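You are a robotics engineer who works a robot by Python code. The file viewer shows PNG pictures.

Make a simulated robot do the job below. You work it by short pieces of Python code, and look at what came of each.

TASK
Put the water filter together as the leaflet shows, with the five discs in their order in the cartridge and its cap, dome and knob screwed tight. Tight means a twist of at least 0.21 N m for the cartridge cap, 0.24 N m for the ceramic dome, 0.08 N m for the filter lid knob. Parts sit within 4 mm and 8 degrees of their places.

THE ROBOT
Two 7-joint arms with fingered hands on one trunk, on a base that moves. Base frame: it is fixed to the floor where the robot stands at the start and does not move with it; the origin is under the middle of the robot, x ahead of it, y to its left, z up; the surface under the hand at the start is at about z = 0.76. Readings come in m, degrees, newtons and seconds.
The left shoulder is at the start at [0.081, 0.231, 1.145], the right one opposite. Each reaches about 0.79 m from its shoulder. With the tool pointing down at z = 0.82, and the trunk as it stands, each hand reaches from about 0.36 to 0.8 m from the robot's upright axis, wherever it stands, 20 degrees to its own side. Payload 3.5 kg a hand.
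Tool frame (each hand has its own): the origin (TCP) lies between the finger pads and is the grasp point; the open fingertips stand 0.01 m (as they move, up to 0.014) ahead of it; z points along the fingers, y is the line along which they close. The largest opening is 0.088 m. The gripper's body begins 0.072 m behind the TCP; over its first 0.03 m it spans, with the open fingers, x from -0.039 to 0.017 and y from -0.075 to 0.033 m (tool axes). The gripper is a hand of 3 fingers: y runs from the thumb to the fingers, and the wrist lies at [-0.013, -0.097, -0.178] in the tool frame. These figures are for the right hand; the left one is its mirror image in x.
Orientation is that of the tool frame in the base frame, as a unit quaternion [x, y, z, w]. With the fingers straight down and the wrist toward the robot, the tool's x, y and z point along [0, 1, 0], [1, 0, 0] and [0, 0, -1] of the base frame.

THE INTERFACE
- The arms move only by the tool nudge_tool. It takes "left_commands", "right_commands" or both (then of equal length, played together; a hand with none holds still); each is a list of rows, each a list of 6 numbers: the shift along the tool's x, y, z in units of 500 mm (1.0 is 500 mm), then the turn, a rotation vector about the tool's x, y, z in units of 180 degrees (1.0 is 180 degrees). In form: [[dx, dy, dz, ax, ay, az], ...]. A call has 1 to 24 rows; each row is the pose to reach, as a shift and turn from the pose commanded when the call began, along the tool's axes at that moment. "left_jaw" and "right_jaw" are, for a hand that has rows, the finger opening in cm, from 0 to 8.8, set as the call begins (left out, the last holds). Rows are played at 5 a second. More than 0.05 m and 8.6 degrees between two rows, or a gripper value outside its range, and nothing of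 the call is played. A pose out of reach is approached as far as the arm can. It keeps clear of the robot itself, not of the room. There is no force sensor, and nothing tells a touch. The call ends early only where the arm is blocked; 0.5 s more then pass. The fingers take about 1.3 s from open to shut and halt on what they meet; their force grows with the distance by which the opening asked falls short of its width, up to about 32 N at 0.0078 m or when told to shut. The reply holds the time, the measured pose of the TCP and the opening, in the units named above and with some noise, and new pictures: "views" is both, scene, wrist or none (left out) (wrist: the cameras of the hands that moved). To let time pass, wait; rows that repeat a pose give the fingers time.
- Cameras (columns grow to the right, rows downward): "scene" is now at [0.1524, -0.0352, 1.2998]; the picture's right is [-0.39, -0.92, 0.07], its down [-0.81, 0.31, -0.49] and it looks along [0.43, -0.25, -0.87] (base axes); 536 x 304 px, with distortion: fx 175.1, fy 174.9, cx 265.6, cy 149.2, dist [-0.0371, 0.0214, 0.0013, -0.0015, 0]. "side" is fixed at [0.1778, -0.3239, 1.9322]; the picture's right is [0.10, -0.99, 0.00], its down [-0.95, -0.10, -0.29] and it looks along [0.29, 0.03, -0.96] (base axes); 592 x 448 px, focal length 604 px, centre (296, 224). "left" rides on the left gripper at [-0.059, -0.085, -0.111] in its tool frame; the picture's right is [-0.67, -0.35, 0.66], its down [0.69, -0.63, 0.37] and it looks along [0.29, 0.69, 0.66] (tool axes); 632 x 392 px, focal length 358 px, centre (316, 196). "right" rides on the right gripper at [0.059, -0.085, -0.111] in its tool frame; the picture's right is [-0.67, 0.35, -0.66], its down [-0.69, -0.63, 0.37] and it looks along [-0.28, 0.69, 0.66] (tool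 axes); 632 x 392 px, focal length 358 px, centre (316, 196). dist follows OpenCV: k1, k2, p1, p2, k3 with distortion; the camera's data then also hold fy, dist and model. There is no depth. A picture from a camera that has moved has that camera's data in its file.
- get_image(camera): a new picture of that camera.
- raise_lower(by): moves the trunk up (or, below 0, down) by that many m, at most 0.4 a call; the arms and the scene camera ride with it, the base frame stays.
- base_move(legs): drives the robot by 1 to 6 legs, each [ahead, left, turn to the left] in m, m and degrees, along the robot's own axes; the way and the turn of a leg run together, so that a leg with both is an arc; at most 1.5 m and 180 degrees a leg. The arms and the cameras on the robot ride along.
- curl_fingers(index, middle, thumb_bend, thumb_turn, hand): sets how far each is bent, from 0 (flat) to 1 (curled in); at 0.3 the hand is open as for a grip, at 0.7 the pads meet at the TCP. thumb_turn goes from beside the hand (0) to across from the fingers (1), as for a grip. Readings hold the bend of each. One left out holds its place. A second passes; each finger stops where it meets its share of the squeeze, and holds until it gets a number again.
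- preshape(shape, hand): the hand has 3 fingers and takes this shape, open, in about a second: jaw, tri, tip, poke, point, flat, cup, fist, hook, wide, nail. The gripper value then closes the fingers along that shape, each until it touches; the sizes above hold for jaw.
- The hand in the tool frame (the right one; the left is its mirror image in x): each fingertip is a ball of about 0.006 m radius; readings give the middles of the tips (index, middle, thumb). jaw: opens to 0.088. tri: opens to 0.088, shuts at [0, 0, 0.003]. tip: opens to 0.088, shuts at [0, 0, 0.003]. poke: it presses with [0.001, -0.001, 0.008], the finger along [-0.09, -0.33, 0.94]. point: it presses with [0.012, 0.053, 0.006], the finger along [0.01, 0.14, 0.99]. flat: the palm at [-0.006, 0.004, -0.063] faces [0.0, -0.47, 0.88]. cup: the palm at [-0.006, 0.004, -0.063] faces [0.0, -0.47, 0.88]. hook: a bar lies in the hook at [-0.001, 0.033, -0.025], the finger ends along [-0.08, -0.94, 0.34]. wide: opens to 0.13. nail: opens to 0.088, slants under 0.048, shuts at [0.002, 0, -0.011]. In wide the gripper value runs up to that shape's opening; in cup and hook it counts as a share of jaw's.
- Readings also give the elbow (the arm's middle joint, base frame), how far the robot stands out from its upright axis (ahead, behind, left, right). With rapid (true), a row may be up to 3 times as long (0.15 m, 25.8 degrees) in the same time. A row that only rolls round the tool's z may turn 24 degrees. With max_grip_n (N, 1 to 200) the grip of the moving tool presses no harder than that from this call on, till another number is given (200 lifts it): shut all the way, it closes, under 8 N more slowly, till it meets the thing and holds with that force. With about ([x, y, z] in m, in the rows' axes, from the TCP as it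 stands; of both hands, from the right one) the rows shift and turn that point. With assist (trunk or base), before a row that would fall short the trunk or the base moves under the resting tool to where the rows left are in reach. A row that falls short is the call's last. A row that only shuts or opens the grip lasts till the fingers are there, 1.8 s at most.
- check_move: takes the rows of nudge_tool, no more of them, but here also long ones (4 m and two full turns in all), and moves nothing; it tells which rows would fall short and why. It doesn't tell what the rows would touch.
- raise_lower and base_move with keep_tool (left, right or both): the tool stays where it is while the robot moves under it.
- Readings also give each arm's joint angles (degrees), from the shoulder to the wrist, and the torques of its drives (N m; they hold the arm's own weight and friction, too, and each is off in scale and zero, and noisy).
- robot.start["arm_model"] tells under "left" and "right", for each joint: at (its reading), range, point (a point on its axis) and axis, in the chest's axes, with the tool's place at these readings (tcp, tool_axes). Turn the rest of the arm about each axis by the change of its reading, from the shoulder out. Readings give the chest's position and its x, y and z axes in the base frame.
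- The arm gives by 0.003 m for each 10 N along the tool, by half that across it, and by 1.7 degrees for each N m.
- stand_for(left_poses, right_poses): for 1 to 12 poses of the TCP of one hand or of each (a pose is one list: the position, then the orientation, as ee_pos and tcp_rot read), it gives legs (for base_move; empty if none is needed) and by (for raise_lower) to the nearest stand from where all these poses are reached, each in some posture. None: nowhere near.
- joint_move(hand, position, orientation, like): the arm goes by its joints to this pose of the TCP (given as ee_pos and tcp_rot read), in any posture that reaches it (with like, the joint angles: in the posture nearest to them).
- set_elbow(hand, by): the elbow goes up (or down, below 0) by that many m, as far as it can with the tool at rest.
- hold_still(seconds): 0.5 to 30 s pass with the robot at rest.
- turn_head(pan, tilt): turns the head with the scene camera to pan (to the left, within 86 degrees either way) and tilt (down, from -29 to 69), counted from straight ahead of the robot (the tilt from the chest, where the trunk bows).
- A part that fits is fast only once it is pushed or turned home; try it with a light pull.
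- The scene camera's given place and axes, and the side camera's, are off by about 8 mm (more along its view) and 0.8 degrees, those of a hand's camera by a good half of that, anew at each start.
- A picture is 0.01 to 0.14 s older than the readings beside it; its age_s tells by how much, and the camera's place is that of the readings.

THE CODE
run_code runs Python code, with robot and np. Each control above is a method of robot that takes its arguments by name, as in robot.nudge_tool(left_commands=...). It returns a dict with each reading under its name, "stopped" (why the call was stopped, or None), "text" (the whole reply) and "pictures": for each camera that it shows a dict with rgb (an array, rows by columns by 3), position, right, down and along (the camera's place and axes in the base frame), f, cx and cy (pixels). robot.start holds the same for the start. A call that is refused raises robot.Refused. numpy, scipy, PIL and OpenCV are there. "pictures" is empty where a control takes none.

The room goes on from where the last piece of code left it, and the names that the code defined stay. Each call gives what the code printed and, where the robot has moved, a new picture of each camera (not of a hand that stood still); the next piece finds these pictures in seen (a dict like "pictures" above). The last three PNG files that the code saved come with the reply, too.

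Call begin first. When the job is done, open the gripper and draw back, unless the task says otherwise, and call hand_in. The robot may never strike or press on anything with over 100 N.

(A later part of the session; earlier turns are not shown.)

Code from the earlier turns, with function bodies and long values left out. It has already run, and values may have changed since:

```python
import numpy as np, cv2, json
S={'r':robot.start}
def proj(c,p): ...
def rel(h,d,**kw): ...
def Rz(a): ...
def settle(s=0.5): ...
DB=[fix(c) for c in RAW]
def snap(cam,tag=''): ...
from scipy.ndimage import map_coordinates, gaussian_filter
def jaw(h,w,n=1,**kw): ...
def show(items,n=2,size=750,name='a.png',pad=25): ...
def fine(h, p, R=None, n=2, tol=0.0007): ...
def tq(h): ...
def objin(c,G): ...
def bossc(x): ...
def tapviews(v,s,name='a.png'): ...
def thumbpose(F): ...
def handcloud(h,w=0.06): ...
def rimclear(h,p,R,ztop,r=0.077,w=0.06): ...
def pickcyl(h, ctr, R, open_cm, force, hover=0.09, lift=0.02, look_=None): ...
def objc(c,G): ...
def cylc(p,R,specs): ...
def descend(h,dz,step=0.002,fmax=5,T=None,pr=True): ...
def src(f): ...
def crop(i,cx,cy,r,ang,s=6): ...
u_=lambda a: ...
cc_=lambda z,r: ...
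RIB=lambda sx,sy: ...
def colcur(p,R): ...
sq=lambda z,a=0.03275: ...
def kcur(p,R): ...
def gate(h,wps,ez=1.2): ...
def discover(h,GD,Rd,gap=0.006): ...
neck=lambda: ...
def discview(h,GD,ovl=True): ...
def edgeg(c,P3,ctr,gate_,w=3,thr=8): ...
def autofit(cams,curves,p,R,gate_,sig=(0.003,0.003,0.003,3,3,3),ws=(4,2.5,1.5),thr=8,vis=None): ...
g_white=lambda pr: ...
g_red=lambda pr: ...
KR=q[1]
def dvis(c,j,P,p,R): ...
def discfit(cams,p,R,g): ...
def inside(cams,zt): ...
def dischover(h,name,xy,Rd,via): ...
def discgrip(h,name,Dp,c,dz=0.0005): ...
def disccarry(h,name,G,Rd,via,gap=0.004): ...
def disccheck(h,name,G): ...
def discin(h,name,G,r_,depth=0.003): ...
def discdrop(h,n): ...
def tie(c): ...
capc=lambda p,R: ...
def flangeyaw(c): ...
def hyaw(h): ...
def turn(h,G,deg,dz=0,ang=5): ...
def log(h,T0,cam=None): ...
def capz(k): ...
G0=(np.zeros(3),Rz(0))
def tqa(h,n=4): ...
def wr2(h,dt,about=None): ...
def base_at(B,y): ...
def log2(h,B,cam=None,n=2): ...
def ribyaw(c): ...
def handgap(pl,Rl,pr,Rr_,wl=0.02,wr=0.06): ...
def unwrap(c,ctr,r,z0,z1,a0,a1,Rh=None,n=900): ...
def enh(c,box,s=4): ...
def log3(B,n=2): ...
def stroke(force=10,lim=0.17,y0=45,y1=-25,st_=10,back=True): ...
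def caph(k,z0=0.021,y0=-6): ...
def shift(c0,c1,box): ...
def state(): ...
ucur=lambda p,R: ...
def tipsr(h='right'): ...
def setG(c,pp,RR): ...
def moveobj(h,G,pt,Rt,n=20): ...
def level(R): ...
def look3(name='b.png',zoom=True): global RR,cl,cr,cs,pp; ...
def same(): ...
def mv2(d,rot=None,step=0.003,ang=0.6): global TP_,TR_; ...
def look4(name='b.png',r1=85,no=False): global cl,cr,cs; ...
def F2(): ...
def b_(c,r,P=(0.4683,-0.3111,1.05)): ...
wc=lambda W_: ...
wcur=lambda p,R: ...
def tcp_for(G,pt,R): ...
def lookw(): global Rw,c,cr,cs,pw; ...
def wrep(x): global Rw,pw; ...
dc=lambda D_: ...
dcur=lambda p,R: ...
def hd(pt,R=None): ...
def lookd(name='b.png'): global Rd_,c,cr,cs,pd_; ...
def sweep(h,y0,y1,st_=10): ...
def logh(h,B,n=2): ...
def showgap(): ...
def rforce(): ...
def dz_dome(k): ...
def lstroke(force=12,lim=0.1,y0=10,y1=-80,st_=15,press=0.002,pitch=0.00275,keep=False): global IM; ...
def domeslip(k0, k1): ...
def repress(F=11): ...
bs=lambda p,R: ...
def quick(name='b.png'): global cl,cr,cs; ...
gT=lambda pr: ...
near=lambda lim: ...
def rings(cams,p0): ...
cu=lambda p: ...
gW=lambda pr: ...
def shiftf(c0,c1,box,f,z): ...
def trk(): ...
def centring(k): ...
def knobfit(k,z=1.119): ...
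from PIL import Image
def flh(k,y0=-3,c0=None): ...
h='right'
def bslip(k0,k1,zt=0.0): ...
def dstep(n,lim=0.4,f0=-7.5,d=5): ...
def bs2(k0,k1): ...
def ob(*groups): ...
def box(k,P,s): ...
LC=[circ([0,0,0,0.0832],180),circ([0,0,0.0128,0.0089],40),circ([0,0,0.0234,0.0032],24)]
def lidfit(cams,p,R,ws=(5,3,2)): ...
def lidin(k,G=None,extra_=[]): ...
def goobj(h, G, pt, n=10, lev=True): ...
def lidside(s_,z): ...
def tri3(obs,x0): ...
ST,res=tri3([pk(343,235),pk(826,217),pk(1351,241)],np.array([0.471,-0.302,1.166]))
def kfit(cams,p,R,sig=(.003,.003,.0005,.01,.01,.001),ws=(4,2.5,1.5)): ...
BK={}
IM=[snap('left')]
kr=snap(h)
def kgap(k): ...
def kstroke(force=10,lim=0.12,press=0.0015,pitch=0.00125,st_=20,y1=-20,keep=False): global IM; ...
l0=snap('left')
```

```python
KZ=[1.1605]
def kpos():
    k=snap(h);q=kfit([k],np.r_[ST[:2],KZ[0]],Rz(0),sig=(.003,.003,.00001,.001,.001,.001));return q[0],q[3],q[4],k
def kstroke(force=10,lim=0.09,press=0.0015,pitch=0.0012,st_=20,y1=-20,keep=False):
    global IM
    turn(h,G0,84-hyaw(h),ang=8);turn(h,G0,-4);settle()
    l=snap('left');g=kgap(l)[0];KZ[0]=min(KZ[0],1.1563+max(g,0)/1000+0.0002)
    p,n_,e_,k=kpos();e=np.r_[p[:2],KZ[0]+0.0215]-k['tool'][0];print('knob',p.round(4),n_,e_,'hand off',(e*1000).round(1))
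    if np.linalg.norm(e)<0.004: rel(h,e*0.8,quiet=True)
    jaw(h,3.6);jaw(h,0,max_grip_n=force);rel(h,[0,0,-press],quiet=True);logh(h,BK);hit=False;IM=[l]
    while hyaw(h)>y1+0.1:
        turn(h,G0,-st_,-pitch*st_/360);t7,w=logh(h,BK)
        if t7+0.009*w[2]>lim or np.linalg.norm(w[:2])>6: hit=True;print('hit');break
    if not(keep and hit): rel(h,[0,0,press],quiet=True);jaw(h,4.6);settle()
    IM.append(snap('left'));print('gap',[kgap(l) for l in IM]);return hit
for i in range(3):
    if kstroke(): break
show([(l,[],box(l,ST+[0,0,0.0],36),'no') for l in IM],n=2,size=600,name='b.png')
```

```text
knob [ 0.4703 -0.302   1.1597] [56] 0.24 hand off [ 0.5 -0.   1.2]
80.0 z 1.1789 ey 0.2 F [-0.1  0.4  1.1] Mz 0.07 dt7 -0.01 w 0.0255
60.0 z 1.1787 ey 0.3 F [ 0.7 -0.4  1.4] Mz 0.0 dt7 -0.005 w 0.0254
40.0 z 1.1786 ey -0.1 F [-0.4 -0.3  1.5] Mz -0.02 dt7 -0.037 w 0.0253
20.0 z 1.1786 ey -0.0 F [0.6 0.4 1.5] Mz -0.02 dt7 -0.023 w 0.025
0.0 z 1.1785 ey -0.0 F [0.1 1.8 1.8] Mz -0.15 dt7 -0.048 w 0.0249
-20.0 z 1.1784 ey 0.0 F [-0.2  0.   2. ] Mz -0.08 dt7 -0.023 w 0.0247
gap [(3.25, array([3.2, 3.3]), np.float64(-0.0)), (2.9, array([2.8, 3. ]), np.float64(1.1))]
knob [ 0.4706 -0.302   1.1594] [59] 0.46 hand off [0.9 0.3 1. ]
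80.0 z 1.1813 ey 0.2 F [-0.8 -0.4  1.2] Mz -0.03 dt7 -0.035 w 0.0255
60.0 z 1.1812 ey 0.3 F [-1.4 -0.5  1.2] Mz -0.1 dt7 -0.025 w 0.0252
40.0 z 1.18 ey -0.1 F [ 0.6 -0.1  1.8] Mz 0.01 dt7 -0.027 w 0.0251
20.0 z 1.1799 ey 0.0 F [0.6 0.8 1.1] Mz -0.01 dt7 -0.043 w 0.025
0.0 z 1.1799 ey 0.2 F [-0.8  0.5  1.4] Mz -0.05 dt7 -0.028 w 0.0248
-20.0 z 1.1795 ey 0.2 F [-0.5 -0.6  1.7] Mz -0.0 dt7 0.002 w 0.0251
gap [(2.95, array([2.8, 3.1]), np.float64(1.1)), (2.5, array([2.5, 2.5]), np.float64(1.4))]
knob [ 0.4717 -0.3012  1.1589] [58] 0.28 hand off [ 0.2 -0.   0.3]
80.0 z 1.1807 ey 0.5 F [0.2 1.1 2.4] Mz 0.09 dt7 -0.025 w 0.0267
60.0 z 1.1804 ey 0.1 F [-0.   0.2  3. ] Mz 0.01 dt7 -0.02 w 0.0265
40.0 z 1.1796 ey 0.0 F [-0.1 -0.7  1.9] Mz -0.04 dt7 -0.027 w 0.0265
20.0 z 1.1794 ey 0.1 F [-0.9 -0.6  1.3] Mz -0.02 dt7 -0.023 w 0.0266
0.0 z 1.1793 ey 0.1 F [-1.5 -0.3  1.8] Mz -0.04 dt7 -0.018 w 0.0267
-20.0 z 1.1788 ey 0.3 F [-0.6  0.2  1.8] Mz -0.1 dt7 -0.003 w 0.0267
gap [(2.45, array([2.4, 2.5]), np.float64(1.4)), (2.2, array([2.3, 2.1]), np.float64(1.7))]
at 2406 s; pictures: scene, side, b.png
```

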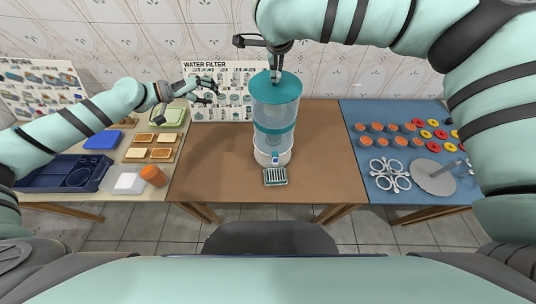

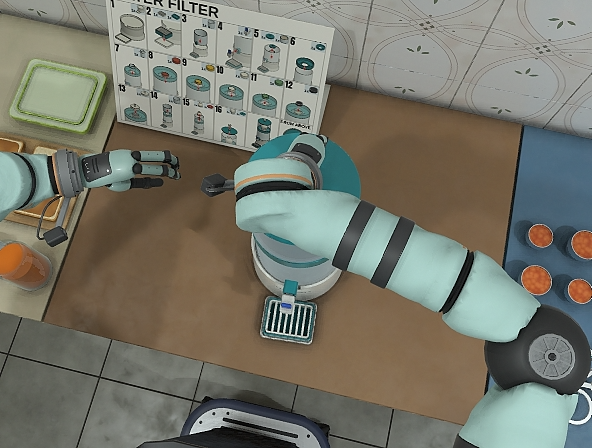

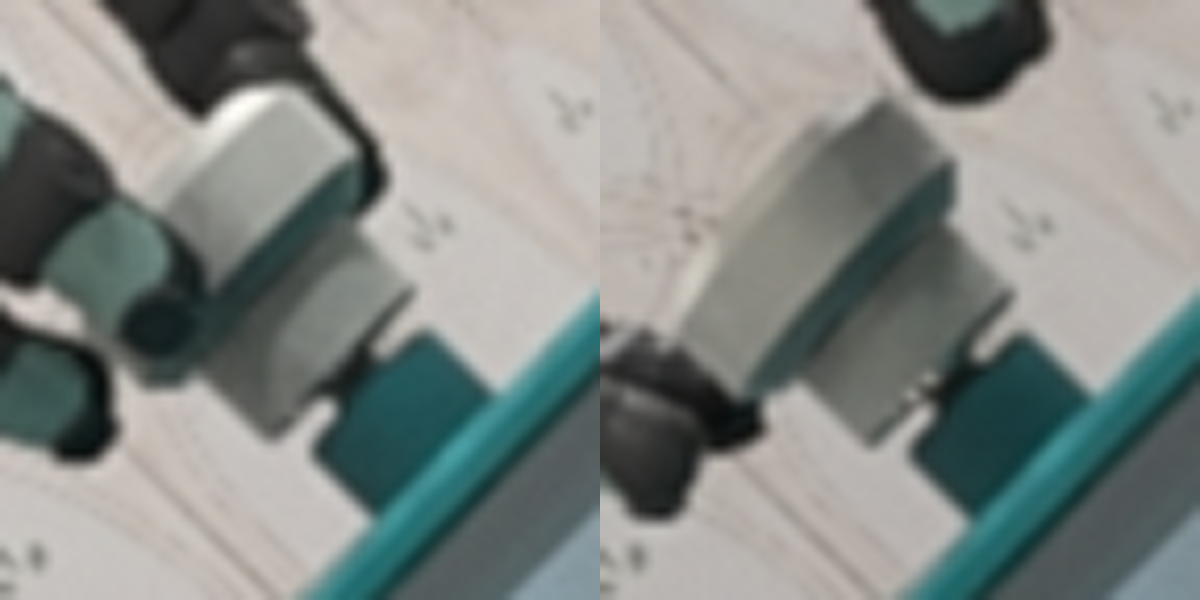

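```python
KT=np.array([0.4705,-0.3020])
def kstroke(force=10,lim=0.07,press=0.0018,pitch=0.0012,st_=20,y1=-20,keep=False):
    global IM
    turn(h,G0,84-hyaw(h),ang=8);turn(h,G0,-4);settle()
    l=snap('left');g=kgap(l)[0];KZ[0]=max(1.1563,KZ[0]-0.00033)
    p,n_,e_,k=kpos();e=np.r_[0.5*p[:2]+0.5*KT,KZ[0]+0.0215]-k['tool'][0];print('knob',p.round(4),n_,e_,'hand off',(e*1000).round(1))
    if np.linalg.norm(e)<0.004: rel(h,e*0.8,quiet=True)
    jaw(h,3.6);jaw(h,0,max_grip_n=force);rel(h,[0,0,-press],quiet=True);logh(h,BK);hit=False;IM=[l]
    while hyaw(h)>y1+0.1:
        turn(h,G0,-st_,-pitch*st_/360);t7,w=logh(h,BK)
        if t7+0.009*w[2]>lim or np.linalg.norm(w[:2])>6: hit=True;print('hit');break
    if not(keep and hit): rel(h,[0,0,press],quiet=True);jaw(h,4.6);settle()
    IM.append(snap('left'));print('gap',[kgap(l) for l in IM]);return hit
for i in range(4):
    if kstroke(): break
show([(l,[],box(l,ST+[0,0,0.0],36),'no') for l in IM],n=2,size=600,name='b.png')
```

```text
knob [ 0.471  -0.3006  1.1586] [57] 0.32 hand off [-0.1  0.4 -0.1]
80.0 z 1.1799 ey 0.0 F [-0.9 -0.4  2.7] Mz -0.11 dt7 -0.03 w 0.0266
60.0 z 1.1796 ey -0.1 F [0.8 1.  3.3] Mz 0.09 dt7 -0.02 w 0.0266
40.0 z 1.179 ey -0.1 F [1.7 0.7 3.3] Mz 0.01 dt7 -0.012 w 0.0267
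20.0 z 1.1797 ey 0.1 F [-1.1  0.   3.4] Mz 0.01 dt7 -0.023 w 0.0258
0.0 z 1.1796 ey -0.2 F [-2.1 -1.2  3.5] Mz 0.16 dt7 0.007 w 0.0253
-20.0 z 1.1796 ey -0.1 F [-2.2 -0.5  4.5] Mz 0.11 dt7 -0.018 w 0.0246
gap [(2.15, array([2.1, 2.2]), np.float64(1.8)), (2.0, array([1.9, 2.1]), np.float64(2.2))]
knob [ 0.4717 -0.3008  1.1583] [58] 0.27 hand off [-0.1 -0.3 -0.3]
80.0 z 1.1783 ey -0.1 F [-0.6  0.7  1.9] Mz -0.13 dt7 0.015 w 0.0261
60.0 z 1.1779 ey 0.2 F [-0.2  0.6  3.4] Mz -0.01 dt7 -0.03 w 0.0261
40.0 z 1.1781 ey 0.4 F [-1.4  0.1  1.3] Mz -0.08 dt7 -0.052 w 0.0261
20.0 z 1.178 ey 0.3 F [-0.7  1.   1.4] Mz -0.05 dt7 -0.018 w 0.026
0.0 z 1.1779 ey 0.3 F [-3.8 -1.8  1. ] Mz 0.2 dt7 0.017 w 0.026
-20.0 z 1.1775 ey 0.0 F [1.1 1.5 2.1] Mz -0.21 dt7 -0.063 w 0.026
gap [(2.0, array([1.9, 2.1]), np.float64(2.3)), (1.85, array([1.8, 1.9]), np.float64(2.1))]
knob [ 0.4719 -0.3005  1.158 ] [58] 0.23 hand off [0.2 0.5 0. ]
80.0 z 1.1783 ey 0.4 F [-3.1  0.1  2.2] Mz -0.22 dt7 -0.035 w 0.0256
60.0 z 1.178 ey 0.1 F [0.2 0.7 3.1] Mz -0.02 dt7 -0.03 w 0.0255
40.0 z 1.178 ey 0.1 F [-0.7 -0.4  2.9] Mz -0.05 dt7 -0.027 w 0.0255
20.0 z 1.1779 ey 0.0 F [-1.2 -1.2  3.1] Mz 0.03 dt7 0.007 w 0.0253
0.0 z 1.1777 ey 0.2 F [-2.9 -1.2  3. ] Mz 0.11 dt7 0.002 w 0.0253
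-20.0 z 1.1767 ey -0.0 F [-0.8  0.   3.5] Mz -0.03 dt7 -0.028 w 0.0253
gap [(1.75, array([1.7, 1.8]), np.float64(2.1)), (1.6, array([1.6, 1.6]), np.float64(1.7))]
knob [ 0.4714 -0.3018  1.1576] [58] 0.39 hand off [-0.5 -0.5  0. ]
80.0 z 1.1786 ey 0.1 F [-2.   0.4  1.9] Mz -0.12 dt7 -0.03 w 0.0255
60.0 z 1.1767 ey 0.2 F [0.9 1.4 3.3] Mz 0.02 dt7 -0.01 w 0.0262
40.0 z 1.1768 ey 0.2 F [-3.   0.8  1. ] Mz -0.18 dt7 -0.087 w 0.0262
20.0 z 1.1767 ey -0.2 F [-1.4 -0.1  1. ] Mz -0.04 dt7 -0.003 w 0.0262
0.0 z 1.1768 ey -0.0 F [-2.9 -0.9  1. ] Mz 0.06 dt7 -0.028 w 0.0261
-20.0 z 1.1766 ey -0.0 F [-1.5  0.7  1.8] Mz -0.05 dt7 -0.058 w 0.0261
gap [(1.5, array([1.4, 1.6]), np.float64(1.4)), (4.95, array([8.6, 1.3]), np.float64(0.8))]
at 2481 s; pictures: scene, side, b.png
```

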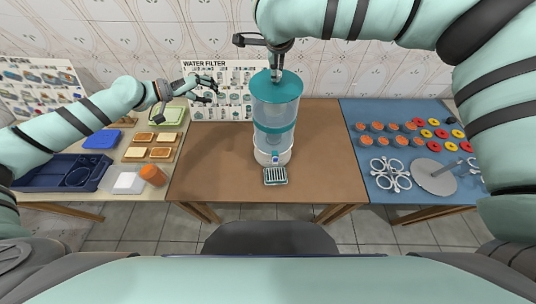

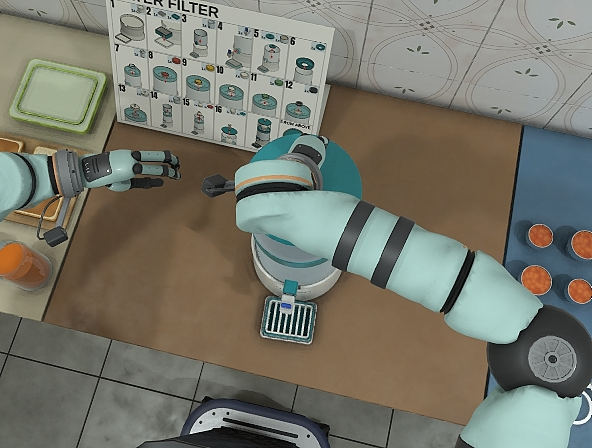

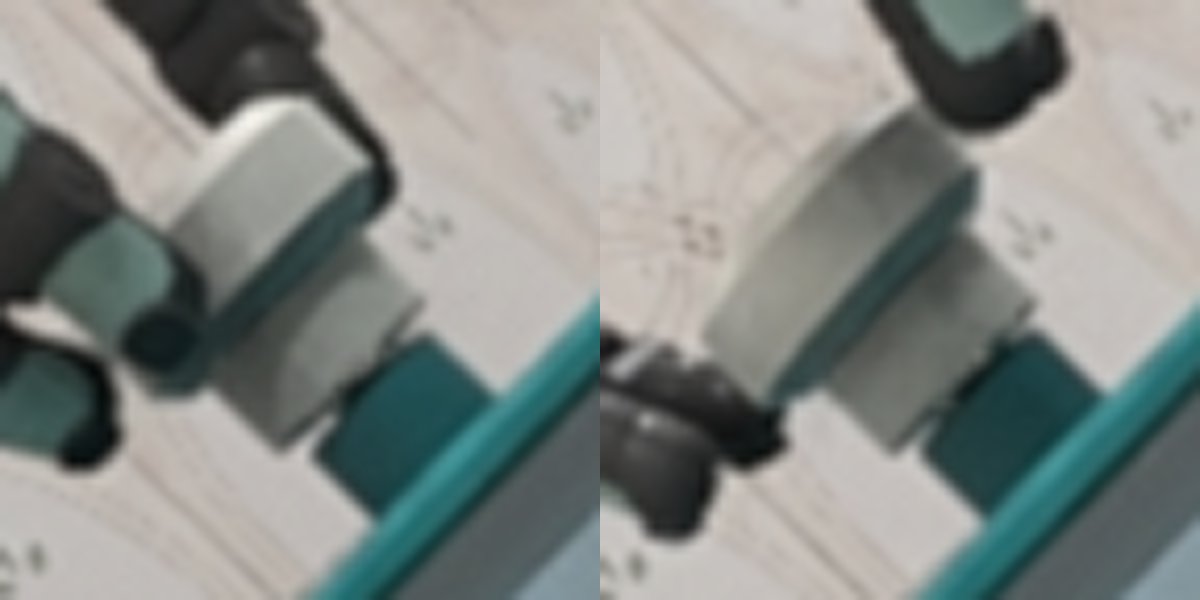

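```python
def kh(k):
    d=ST[:2]-k['position'][:2];d/=np.linalg.norm(d);n=np.array([-d[1],d[0]]);g=k['rgb'][...,0].astype(float)
    us=np.arange(-0.016,0.016,0.0001);P=np.c_[ST[0]+us*n[0],ST[1]+us*n[1],np.full(len(us),1.151)];uv=proj(k,P);pr=map_coordinates(g,[uv[:,1],uv[:,0]],order=1);u0=us[pr<110].mean()
    def edge(offs,z0,z1,sg):
        zs=np.arange(z0,z1,0.00005);o=[]
        for r_ in offs:
            xy=ST[:2]+n*(u0+r_);uv=proj(k,np.c_[np.tile(xy,(len(zs),1)),zs]);o.append(map_coordinates(g,[uv[:,1],uv[:,0]],order=3))
        gr=sg*np.gradient(gaussian_filter(np.mean(o,0),6));return zs[np.argmax(gr)]
    zl=(edge(np.arange(0.012,0.022,0.001),1.142,1.15,1)+edge(-np.arange(0.012,0.022,0.001),1.142,1.15,1))/2
    zh=edge(np.arange(-0.004,0.0041,0.0005),1.168,1.182,1)
    return round((zh-zl)*1000,2)
L=[c for c in DB[-45:] if c['cam']=='left']
print([(c['id'],kh(c),kgap(c)[0]) for c in L])
```

```text
[(985, np.float64(24.55), 6.2), (986, np.float64(21.95), 9.9), (987, np.float64(21.62), 8.9), (988, np.float64(34.78), 5.6), (989, np.float64(33.9), 3.85), (990, np.float64(29.93), 3.95), (991, np.float64(29.95), 3.85), (993, np.float64(30.0), 3.9), (995, np.float64(30.0), 3.75), (996, np.float64(29.93), 3.7), (997, np.float64(29.75), 3.6), (998, np.float64(29.75), 3.5), (999, np.float64(29.78), 3.85), (1001, np.float64(29.75), 3.75), (1002, np.float64(32.6), 3.55), (1003, np.float64(29.2), 3.3), (1004, np.float64(29.25), 3.3), (1005, np.float64(29.13), 3.25), (1007, np.float64(29.0), 2.9), (1008, np.float64(28.88), 2.95), (1010, np.float64(28.58), 2.5), (1011, np.float64(28.58), 2.45), (1013, np.float64(28.33), 2.2), (1014, np.float64(28.25), 2.15), (1016, np.float64(28.0), 2.0), (1017, np.float64(27.9), 2.0), (1019, np.float64(27.55), 1.85), (1020, np.float64(27.58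), 1.75), (1022, np.float64(27.23), 1.6), (1023, np.float64(27.28), 1.5), (1025, np.float64(26.9), 4.95)]
at 2481 s; pictures: none, as the robot has not moved
```

```python
def kstroke(force=16,lim=0.15,press=0.0035,pitch=0.00125,st_=10,y1=-20,keep=True):
    global IM
    turn(h,G0,84-hyaw(h),ang=8);turn(h,G0,-4);settle()
    l=snap('left');KZ[0]=1.1563+max(0,kh(l)-26.1)/1000
    p,n_,e_,k=kpos();e=np.r_[0.6*p[:2]+0.4*KT,KZ[0]+0.0218]-k['tool'][0];print('knob',p.round(4),n_,e_,'hand off',(e*1000).round(1))
    if np.linalg.norm(e)<0.004: rel(h,e*0.8,quiet=True)
    jaw(h,3.6);jaw(h,0,max_grip_n=force);rel(h,[0,0,-press],step=0.001,quiet=True);logh(h,BK,3);hit=False;IM=[l];n=0
    while hyaw(h)>y1+0.1:
        turn(h,G0,-st_,-pitch*st_/360);t7,w=logh(h,BK,3);tw=(t7+0.009*w[2])/0.85;print('      twist',round(tw,2))
        n=n+1 if tw>lim else 0
        if n>=2 or tw>lim*1.5 or np.linalg.norm(w[:2])>6: hit=True;print('hit');break
    IM.append(snap('left'))
    if not(keep and hit): rel(h,[0,0,press],step=0.001,quiet=True);jaw(h,4.6);settle();IM.append(snap('left'))
    print('height',[kh(l) for l in IM]);return hit
for i in range(2):
    if kstroke(): break
show([(l,[],box(l,ST+[0,0,0.0],36),'no') for l in IM],n=3,size=520,name='b.png')
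```

```text
knob [ 0.4706 -0.303   1.1571] [58] 0.25 hand off [-1.   0.6  0.2]
80.0 z 1.1777 ey 0.4 F [-1.2  0.4  4.4] Mz -0.12 dt7 -0.04 w 0.0244
70.0 z 1.1775 ey 0.2 F [-1.8  0.   4.7] Mz -0.09 dt7 -0.02 w 0.0244
      twist 0.03
60.0 z 1.1774 ey -0.1 F [-1.7 -0.1  5. ] Mz -0.09 dt7 -0.023 w 0.0243
      twist 0.03
50.0 z 1.1774 ey -0.1 F [-1.5 -0.1  4.3] Mz -0.07 dt7 -0.023 w 0.0243
      twist 0.02
40.0 z 1.1772 ey -0.1 F [-1.  -1.1  4.4] Mz -0.01 dt7 0.003 w 0.0245
      twist 0.05
30.0 z 1.176 ey -0.1 F [-0.9 -0.2  4.8] Mz -0.01 dt7 -0.013 w 0.0244
      twist 0.04
20.0 z 1.176 ey -0.0 F [-1.9 -0.8  4.3] Mz 0.02 dt7 0.007 w 0.0243
      twist 0.05
10.0 z 1.1759 ey -0.0 F [-1.6 -1.5  4.7] Mz 0.11 dt7 0.0 w 0.0241
      twist 0.05
-0.0 z 1.1762 ey 0.0 F [-2.8 -1.9  2.9] Mz 0.13 dt7 0.03 w 0.0235
      twist 0.07
-10.0 z 1.1772 ey 0.0 F [-2.  -1.3  4.9] Mz 0.12 dt7 -0.0 w 0.0233
      twist 0.05
-20.0 z 1.1772 ey 0.2 F [-2.2 -1.5  4.3] Mz 0.06 dt7 0.02 w 0.0232
      twist 0.07
height [np.float64(26.9), np.float64(27.0), np.float64(26.8)]
knob [ 0.4708 -0.2999  1.1569] [22] 0.32 hand off [-0.2 -0.1  0.3]
80.0 z 1.177 ey 0.2 F [-2.4 -0.1  4.5] Mz -0.21 dt7 -0.043 w 0.0256
70.0 z 1.177 ey 0.1 F [-0.9  0.7  3.2] Mz -0.02 dt7 -0.01 w 0.0252
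      twist 0.02
60.0 z 1.1767 ey -0.1 F [-2.   0.6  4.6] Mz -0.12 dt7 -0.047 w 0.0252
      twist -0.01
50.0 z 1.1768 ey 0.0 F [-0.4  1.1  3.2] Mz -0.07 dt7 -0.033 w 0.025
      twist -0.01
40.0 z 1.1766 ey 0.0 F [-1.3  0.9  4.6] Mz -0.07 dt7 -0.077 w 0.025
      twist -0.04
30.0 z 1.1777 ey 0.3 F [-0.9  0.6  4.7] Mz 0.06 dt7 -0.037 w 0.027
      twist 0.01
20.0 z 1.1777 ey 0.1 F [-0.2 -0.   3.1] Mz 0.04 dt7 -0.0 w 0.027
      twist 0.03
10.0 z 1.1764 ey -0.2 F [-2.9 -1.8  3.4] Mz 0.2 dt7 0.013 w 0.027
      twist 0.05
0.0 z 1.1767 ey -0.0 F [-3.6 -1.1  3.2] Mz 0.19 dt7 0.013 w 0.0249
      twist 0.05
-10.0 z 1.1767 ey 0.2 F [-2.9 -0.8  3.3] Mz 0.18 dt7 0.05 w 0.0248
      twist 0.09
-20.0 z 1.1764 ey 0.3 F [-1.8 -0.3  3.8] Mz 0.19 dt7 0.03 w 0.0244
      twist 0.08
height [np.float64(26.73), np.float64(26.5), np.float64(26.33)]
at 2538 s; pictures: scene, side, b.png
```

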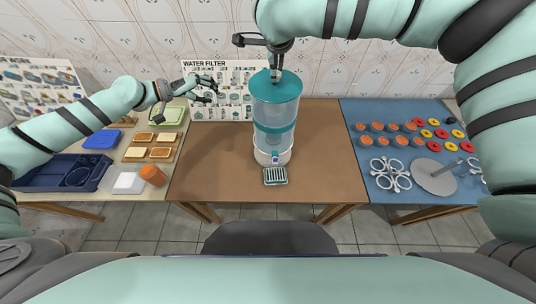

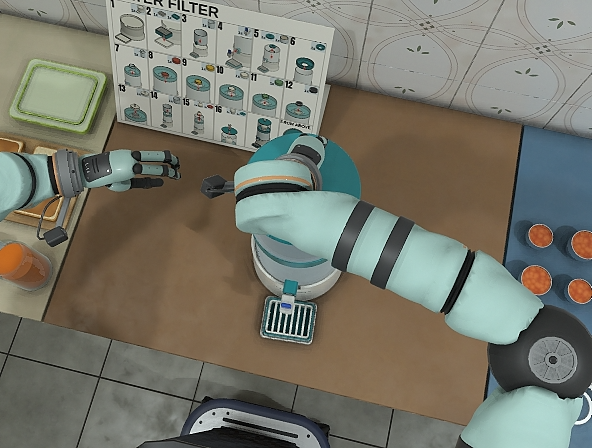

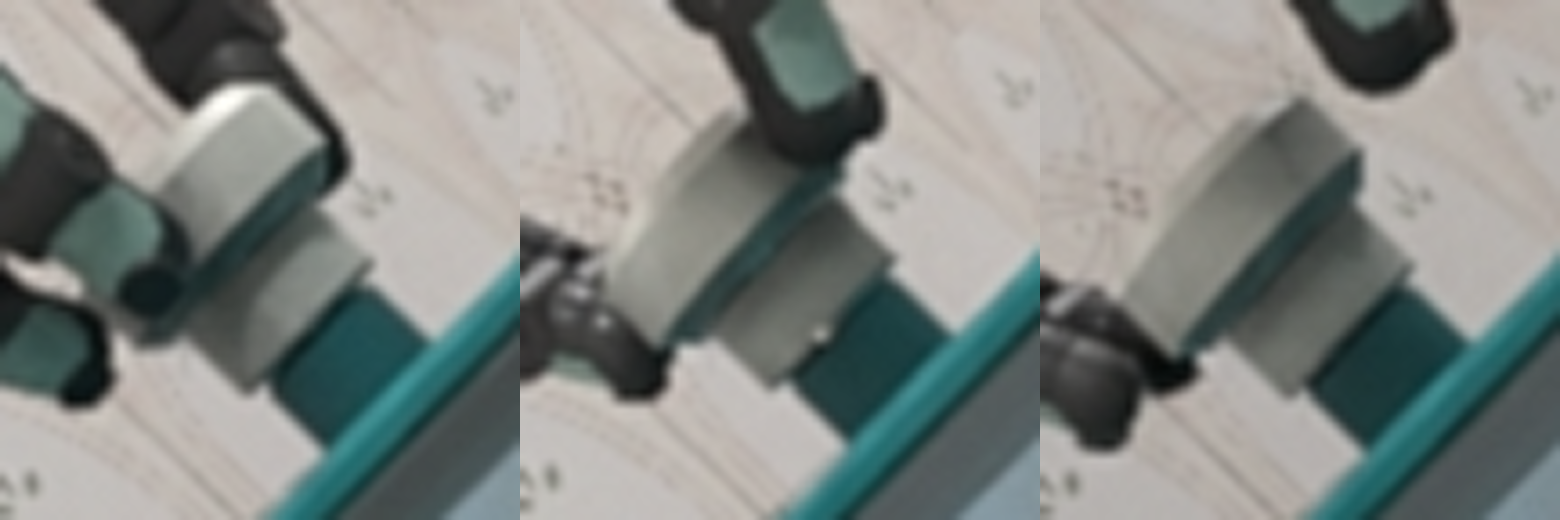

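```python
turn(h,G0,84-hyaw(h),ang=8);turn(h,G0,-4);settle()
s_=snap('side');print(lidside(s_,1.141));l=snap('left');print(kh(l));KZ[0]=1.1565
p,n_,e_,k=kpos();e=np.r_[0.7*p[:2]+0.3*KT,KZ[0]+0.0220]-k['tool'][0];print('knob',p.round(4),n_,e_,'hand off',(e*1000).round(1))
rel(h,e*0.8,quiet=True);logh(h,BK,3)
jaw(h,3.6);jaw(h,0,max_grip_n=19);logh(h,BK,3)
pr=0
for i in range(8):
    rel(h,[0,0,-0.001],quiet=True);pr+=0.001;t7,w=logh(h,BK,2)
    if w[2]>7.5: break
t70,w=logh(h,BK,4);IM=[snap('left')];KR=KR;KRS=[snap(h)]
for i in range(8):
    turn(h,G0,-6,-0.00002);t7,w=logh(h,BK,4);tw=(t7-t70)/0.85;print('      twist',round(tw,2),S['r']['right_fingertips']);IM.append(snap('left'));KRS.append(snap(h))
    if tw>0.19 or np.linalg.norm(w[:2])>6: print('hit');break
print([kh(l) for l in IM])
```

```text
(array([ 0.4728, -0.3007,  1.141 ]), [132], 0.33)
26.33
knob [ 0.4715 -0.3004  1.1565] [59] 0.3 hand off [ 1.4  0.8 -0.2]
80.0 z 1.1797 ey 0.2 F [-0.5  1.1 -0.3] Mz -0.04 dt7 0.003 w 0.0459
80.0 z 1.1785 ey 0.2 F [-1.   0.6 -1.5] Mz -0.09 dt7 0.01 w 0.024
80.0 z 1.1786 ey 0.2 F [-2.5  0.6 -0. ] Mz -0.21 dt7 -0.025 w 0.024
80.0 z 1.1784 ey 0.1 F [-2.9  0.2  2.3] Mz -0.23 dt7 -0.035 w 0.0239
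80.0 z 1.1778 ey 0.0 F [0.9 0.9 5.2] Mz -0.0 dt7 -0.01 w 0.024
80.0 z 1.1775 ey 0.2 F [-0.9  0.3  6.9] Mz -0.09 dt7 -0.03 w 0.0244
80.0 z 1.1775 ey 0.2 F [-1.5  0.2  7.3] Mz -0.14 dt7 -0.035 w 0.0244
80.0 z 1.1773 ey 0.2 F [-1.   0.2  8.9] Mz -0.09 dt7 -0.025 w 0.0244
80.0 z 1.1773 ey 0.2 F [-1.   0.3  9.3] Mz -0.1 dt7 -0.04 w 0.0244
74.0 z 1.1766 ey 0.5 F [-0.5  0.5  9.1] Mz 0.04 dt7 0.009 w 0.0243
      twist 0.06 [[0.0077, 0.017, 0.0037], [-0.0074, 0.0183, 0.0029], [-0.0021, -0.019, 0.0017]]
68.0 z 1.1765 ey 0.4 F [1.3 0.7 9.6] Mz 0.14 dt7 0.08 w 0.0239
      twist 0.14 [[0.0076, 0.0182, 0.0035], [-0.0077, 0.0182, 0.0038], [-0.0016, -0.0194, 0.0015]]
62.0 z 1.1767 ey 0.7 F [-1.2 -0.2  9. ] Mz 0.04 dt7 0.093 w 0.0238
      twist 0.16 [[0.0073, 0.0182, 0.0029], [-0.0069, 0.0184, 0.0022], [0.0001, -0.0199, 0.0023]]
56.0 z 1.1766 ey 0.3 F [-0.9  1.3  8.7] Mz 0.13 dt7 0.03 w 0.0239
      twist 0.08 [[0.0064, 0.0175, 0.0029], [-0.008, 0.0181, 0.0021], [0.0014, -0.019, 0.0016]]
50.0 z 1.1765 ey 0.2 F [-1.8  0.9  7.1] Mz 0.05 dt7 0.011 w 0.0236
      twist 0.06 [[0.0066, 0.0167, 0.0024], [-0.0085, 0.0194, 0.0032], [0.0003, -0.0191, 0.0021]]
44.0 z 1.1757 ey 0.7 F [-3.5  0.4  6.6] Mz 0.01 dt7 0.015 w 0.0223
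      twist 0.06 [[0.0066, 0.0167, 0.0024], [-0.0067, 0.0181, 0.0027], [-0.0021, -0.0199, 0.0021]]
38.0 z 1.1755 ey 0.4 F [-1.2  0.1  7.3] Mz 0.14 dt7 0.102 w 0.0229
      twist 0.17 [[0.0066, 0.0167, 0.0024], [-0.0067, 0.0181, 0.0027], [-0.0009, -0.0186, 0.0026]]
32.0 z 1.1754 ey 0.3 F [-0.8 -0.   7. ] Mz 0.15 dt7 0.052 w 0.023
      twist 0.11 [[0.0066, 0.0167, 0.0024], [-0.0071, 0.0178, 0.0033], [0.002, -0.0183, 0.0022]]
[np.float64(29.6), np.float64(26.3), np.float64(26.48), np.float64(26.5), np.float64(26.45), np.float64(26.33), np.float64(26.35), np.float64(26.33), np.float64(26.38)]
at 2571 s; pictures: scene, right, side
```

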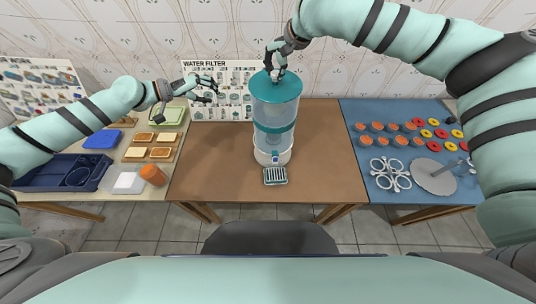

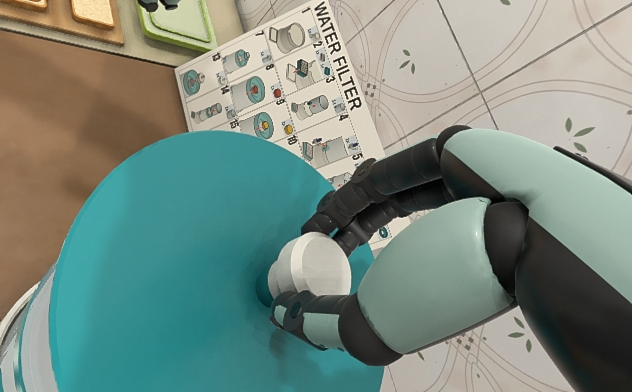

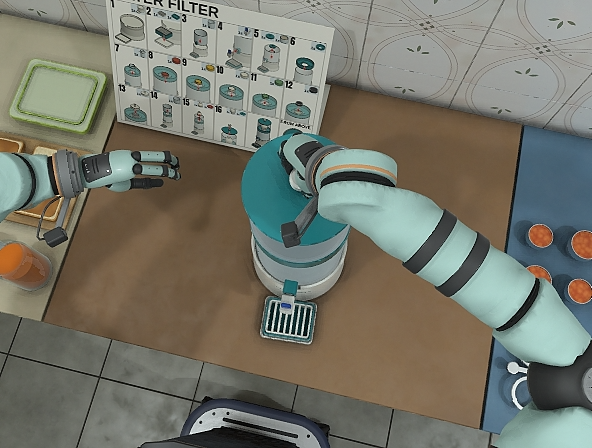

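```python
def enh(k,b,s=5,g=10):
    a=k['rgb'].astype(float).mean(2);hp=gaussian_filter(a,0.7)-gaussian_filter(a,4)
    im=np.clip(128+hp*g,0,255).astype(np.uint8)[b[1]:b[3],b[0]:b[2]];return Image.fromarray(im).resize((im.shape[1]*s,im.shape[0]*s),Image.BICUBIC)
o=Image.new('L',(1500,1000))
for i,j in enumerate([0,1,2,3,5,8]): o.paste(enh(KRS[j],[258,215,358,315],5,25),((i%3)*500,(i//3)*500))
o.save('b.png')
o=Image.new('L',(1500,1000))
for i,j in enumerate([0,1,2,3,5,8]): o.paste(enh(KRS[j],[40,125,290,375],2,40),((i%3)*500,(i//3)*500))
o.save('c.png')
```

```text
at 2571 s; pictures: b.png, c.png
```

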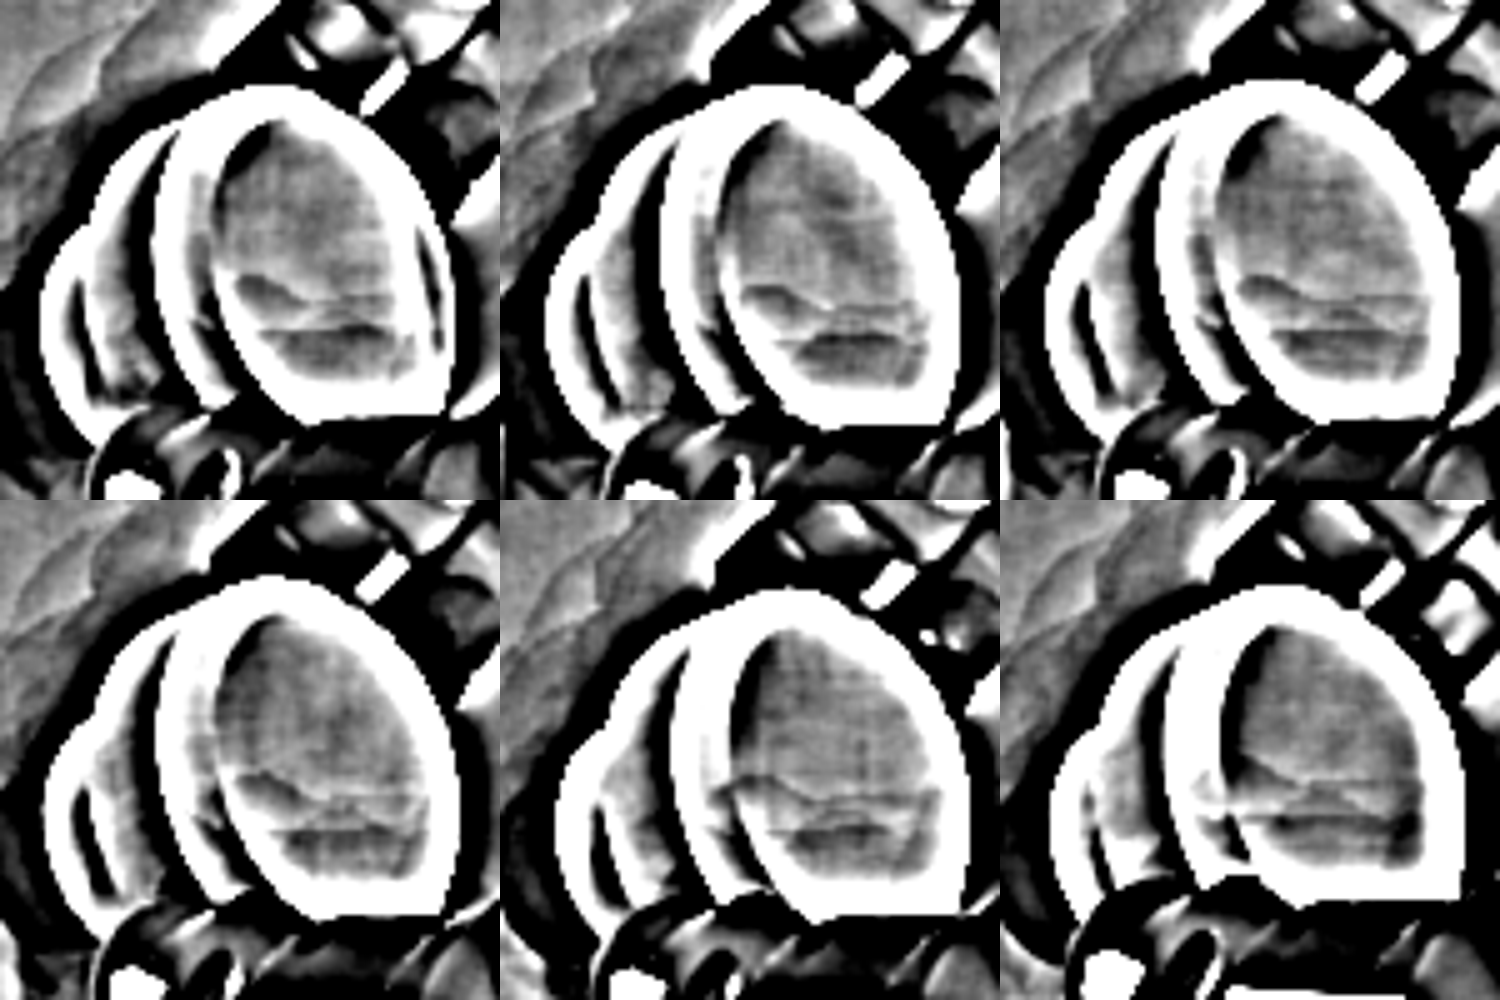

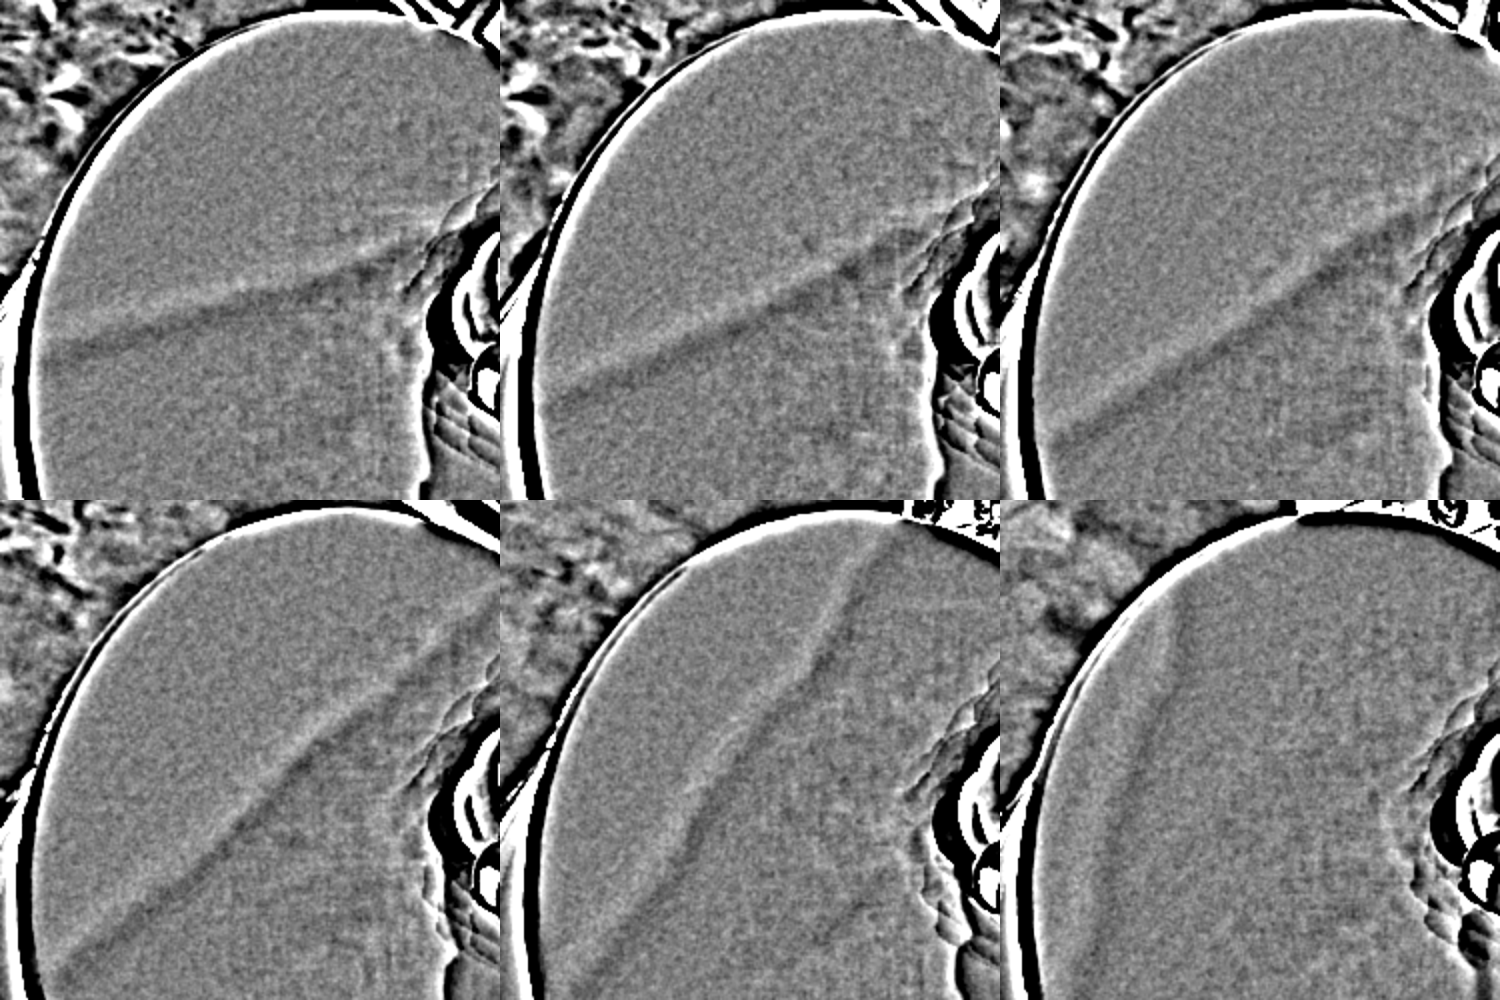

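```python
def outline(k,cen,r,z,gate_,a0,a1,w=0.003,da=0.25):
    # radial residual of an outline against the world angle
    th=np.radians(np.arange(a0,a1,da));rs=np.arange(-w,w,0.00004);out=[];A=k['rgb'].astype(float);g=gaussian_filter(gate_(A.reshape(-1,3)).reshape(A.shape[:2]),0.6)
    for t in th:
        P=np.c_[cen[0]+(r+rs)*np.cos(t),cen[1]+(r+rs)*np.sin(t),np.full(len(rs),z)];uv=proj(k,P)
        pr=map_coordinates(g,[uv[:,1],uv[:,0]],order=3,mode='nearest');gr=-np.gradient(pr);j=np.argmax(gr)
        m=(gr>0.4*gr[j])&(np.abs(np.arange(len(rs))-j)<25);out.append(((rs*gr)[m].sum()/gr[m].sum() if gr[j]>0 else np.nan,gr[j]))
    return np.degrees(th),np.array(out)
def spec(th,res,Ns,deg=5):
    ok=np.isfinite(res);t=(th-th.mean())/np.ptp(th)*2;r_=res.copy()
    for it in range(3):
        pf=np.polyfit(t[ok],res[ok],deg);r_=res-np.polyval(pf,t);sd=np.nanmedian(np.abs(r_[ok]))*1.5;ok=ok&(np.abs(r_)<3*sd)
    return r_,ok,{N:(r_[ok]*np.exp(-1j*N*np.radians(th[ok]))).mean()*2 for N in Ns}
import matplotlib
matplotlib.use('Agg')
```

```text
Traceback (most recent call last):
  File "code325", line 14, in <module>
    import matplotlib
ModuleNotFoundError: No module named 'matplotlib'
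at 2571 s; pictures: none, as the robot has not moved
```

```python
Ns=[16,20,24,28,32,36,40,48,56,60,64,72,96]
def hy_(k):
    y=k['tool'][1].apply([0,1,0]);return np.degrees(np.arctan2(y[1],y[0]))
def lidph(k,Ns=Ns,a=(10,75)):
    q=autofit([k],[LC[0]],np.r_[KT,1.1425],Rz(0),gT,sig=(.004,.004,.002,.01,.01,.0001),ws=(6,4,2.5),thr=8)
    y=hy_(k);th,o=outline(k,q[0],0.0832,q[0][2]+0.001,gT,y+a[0],y+a[1])
    r_,ok,sp=spec(th,o[:,0]*1000,Ns);return th,r_,ok,sp
img=np.full((900,1500,3),255,np.uint8)
for i,k in enumerate(KRS):
    th,r_,ok,sp=lidph(k,a=(20,100))
    print(round(hy_(k),1),' '.join(f'{N}:{abs(v):.3f}' for N,v in sp.items()))
    for t,v in zip(th[ok],r_[ok]): cv2.circle(img,(int((t-45)*11),int(50+i*100-v*250)),1,(0,0,0),-1)
Image.fromarray(img).save('b.png')
```

```text
80.1 16:0.006 20:0.016 24:0.009 28:0.011 32:0.020 36:0.003 40:0.012 48:0.016 56:0.001 60:0.011 64:0.033 72:0.016 96:0.009
74.5 16:0.014 20:0.008 24:0.017 28:0.010 32:0.007 36:0.012 40:0.005 48:0.015 56:0.019 60:0.010 64:0.034 72:0.008 96:0.004
68.4 16:0.011 20:0.007 24:0.012 28:0.016 32:0.013 36:0.019 40:0.018 48:0.009 56:0.004 60:0.012 64:0.030 72:0.004 96:0.004
62.6 16:0.012 20:0.019 24:0.017 28:0.010 32:0.012 36:0.012 40:0.005 48:0.013 56:0.001 60:0.015 64:0.029 72:0.010 96:0.005
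56.3 16:0.011 20:0.007 24:0.007 28:0.008 32:0.005 36:0.003 40:0.010 48:0.001 56:0.018 60:0.021 64:0.040 72:0.006 96:0.007
50.2 16:0.014 20:0.014 24:0.012 28:0.003 32:0.004 36:0.009 40:0.009 48:0.014 56:0.010 60:0.013 64:0.023 72:0.009 96:0.012
44.6 16:0.047 20:0.057 24:0.032 28:0.019 32:0.021 36:0.012 40:0.008 48:0.008 56:0.005 60:0.013 64:0.032 72:0.020 96:0.010
38.4 16:0.032 20:0.020 24:0.026 28:0.017 32:0.023 36:0.009 40:0.011 48:0.013 56:0.018 60:0.012 64:0.036 72:0.009 96:0.018
32.3 16:0.012 20:0.004 24:0.012 28:0.016 32:0.015 36:0.005 40:0.007 48:0.009 56:0.005 60:0.017 64:0.026 72:0.002 96:0.006
at 2571 s; pictures: b.png
```

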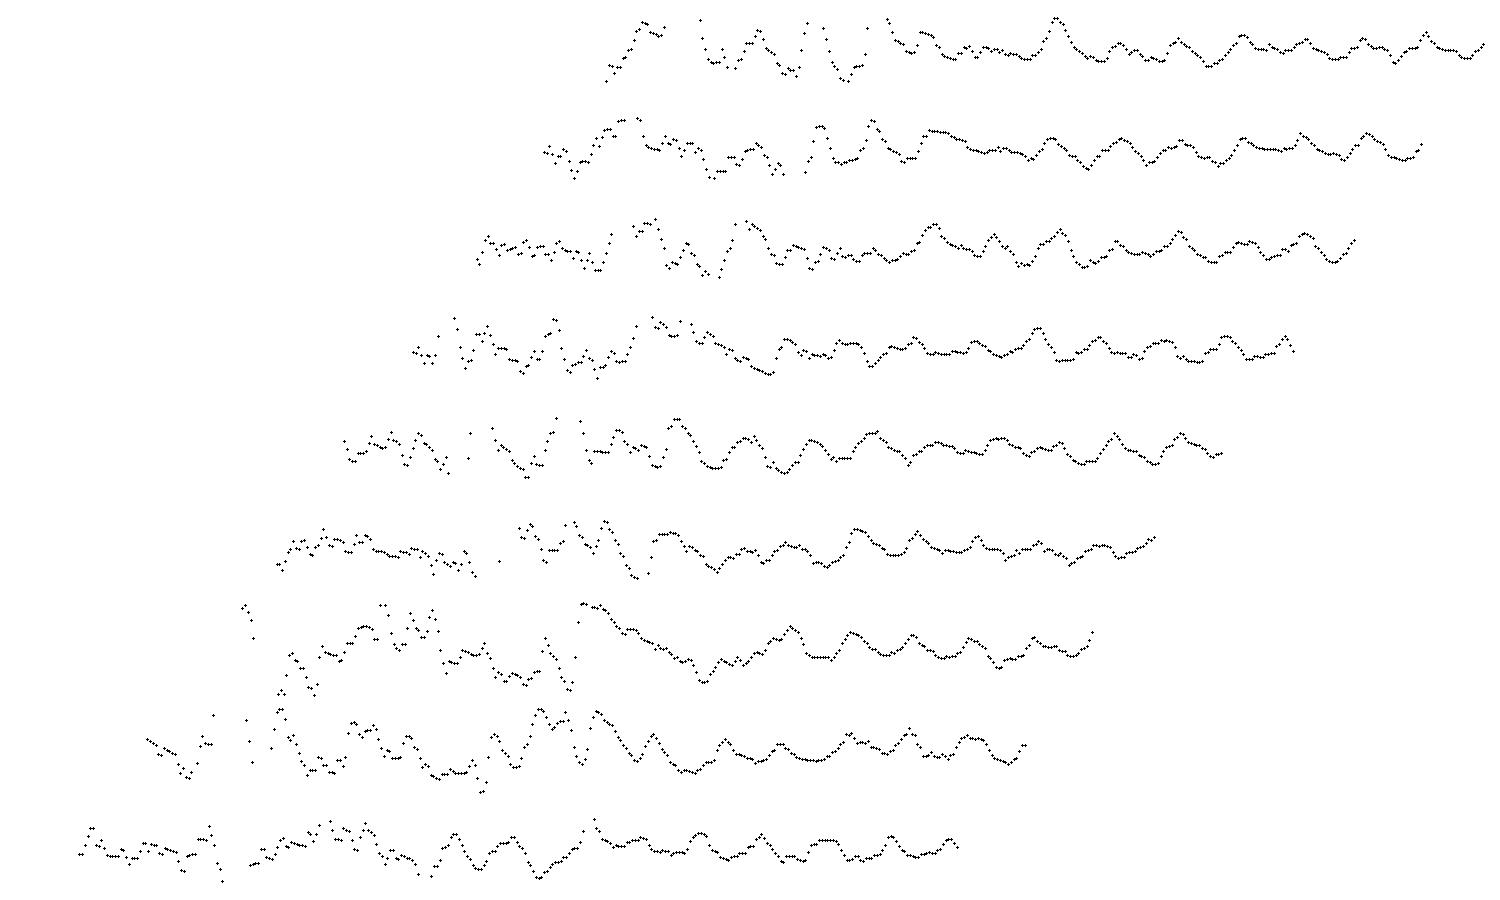

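```python
def lph(k):
    th,r_,ok,sp=lidph(k,[64],a=(58,108));v=sp[64];return round(float(-np.degrees(np.angle(v))/64),2),round(abs(v),3)
print([(round(hy_(k),1),lph(k)) for k in KRS])
def kph(k,Ns=(16,20,24,32,40,48,64)):
    q=kfit([k],np.r_[KT,1.1565],Rz(0),sig=(.003,.003,.002,.001,.001,.001));y=hy_(k)
    th,o=outline(k,q[0],0.0161,q[0][2]+0.0228,gW,y-80,y+50,w=0.0012,da=0.75);r_,ok,sp=spec(th,o[:,0]*1000,Ns,deg=6);return th,r_,ok,sp
for k in KRS[:5]: print(' '.join(f'{N}:{abs(v):.3f}/{-np.degrees(np.angle(v))/N:.1f}' for N,v in kph(k)[3].items()))
K2=[snap(h)];print(lph(K2[0]))
for i in range(8):
    turn(h,G0,-1.5);t7,w=logh(h,BK,3);K2.append(snap(h));print('      twist',round((t7+0.005*w[2])/0.85,2),'hand',round(hy_(K2[-1]),1),'lid phase',lph(K2[-1]))
```

```text
[(np.float64(80.1), (0.53, np.float64(0.039))), (np.float64(74.5), (0.54, np.float64(0.033))), (np.float64(68.4), (0.41, np.float64(0.044))), (np.float64(62.6), (-1.35, np.float64(0.036))), (np.float64(56.3), (0.64, np.float64(0.038))), (np.float64(50.2), (-0.86, np.float64(0.03))), (np.float64(44.6), (-1.23, np.float64(0.033))), (np.float64(38.4), (-1.64, np.float64(0.041))), (np.float64(32.3), (1.87, np.float64(0.035)))]
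16:0.006/9.5 20:0.009/4.9 24:0.017/-7.2 32:0.018/5.3 40:0.004/0.1 48:0.017/-2.4 64:0.004/2.0
16:0.028/2.1 20:0.035/-0.1 24:0.011/5.1 32:0.015/1.7 40:0.010/0.8 48:0.013/-0.3 64:0.006/1.9
16:0.010/0.6 20:0.029/-6.4 24:0.019/-4.0 32:0.008/-5.3 40:0.021/3.6 48:0.014/-0.5 64:0.008/-2.0
16:0.021/-2.9 20:0.020/2.6 24:0.009/2.6 32:0.010/4.3 40:0.020/-3.1 48:0.013/1.0 64:0.012/-1.8
16:0.029/9.0 20:0.006/7.9 24:0.034/5.8 32:0.014/4.6 40:0.016/-2.9 48:0.009/0.8 64:0.010/1.8
(1.96, np.float64(0.039))
30.5 z 1.1753 ey 0.4 F [-1.2  1.1  7.5] Mz 0.06 dt7 -0.001 w 0.023
      twist 0.04 hand 30.8 lid phase (2.4, np.float64(0.033))
29.0 z 1.1753 ey 0.2 F [-0.8  2.4  6.6] Mz -0.02 dt7 -0.076 w 0.0231
      twist -0.05 hand 29.2 lid phase (1.47, np.float64(0.033))
27.5 z 1.1752 ey 0.4 F [-1.7  0.8  6.3] Mz 0.06 dt7 0.004 w 0.023
      twist 0.04 hand 28.0 lid phase (1.18, np.float64(0.029))
26.0 z 1.1764 ey 0.1 F [-1.   1.6  6.3] Mz -0.0 dt7 -0.039 w 0.0226
      twist -0.01 hand 26.1 lid phase (0.63, np.float64(0.026))
24.5 z 1.1765 ey 0.4 F [-1.2  2.2  6.9] Mz 0.04 dt7 -0.035 w 0.0222
      twist -0.0 hand 24.9 lid phase (1.15, np.float64(0.038))
23.0 z 1.1765 ey 0.3 F [-1.1  1.6  6.7] Mz 0.14 dt7 0.042 w 0.0224
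      twist 0.09 hand 23.4 lid phase (1.24, np.float64(0.039))
21.5 z 1.1766 ey 0.7 F [-1.1 -0.5  6.9] Mz 0.22 dt7 0.106 w 0.0222
      twist 0.17 hand 22.1 lid phase (-2.61, np.float64(0.043))
20.0 z 1.1757 ey 0.4 F [-1.9 -0.5  6.7] Mz 0.21 dt7 0.067 w 0.022
      twist 0.12 hand 20.3 lid phase (-1.65, np.float64(0.036))
at 2582 s; pictures: scene, right, side
```

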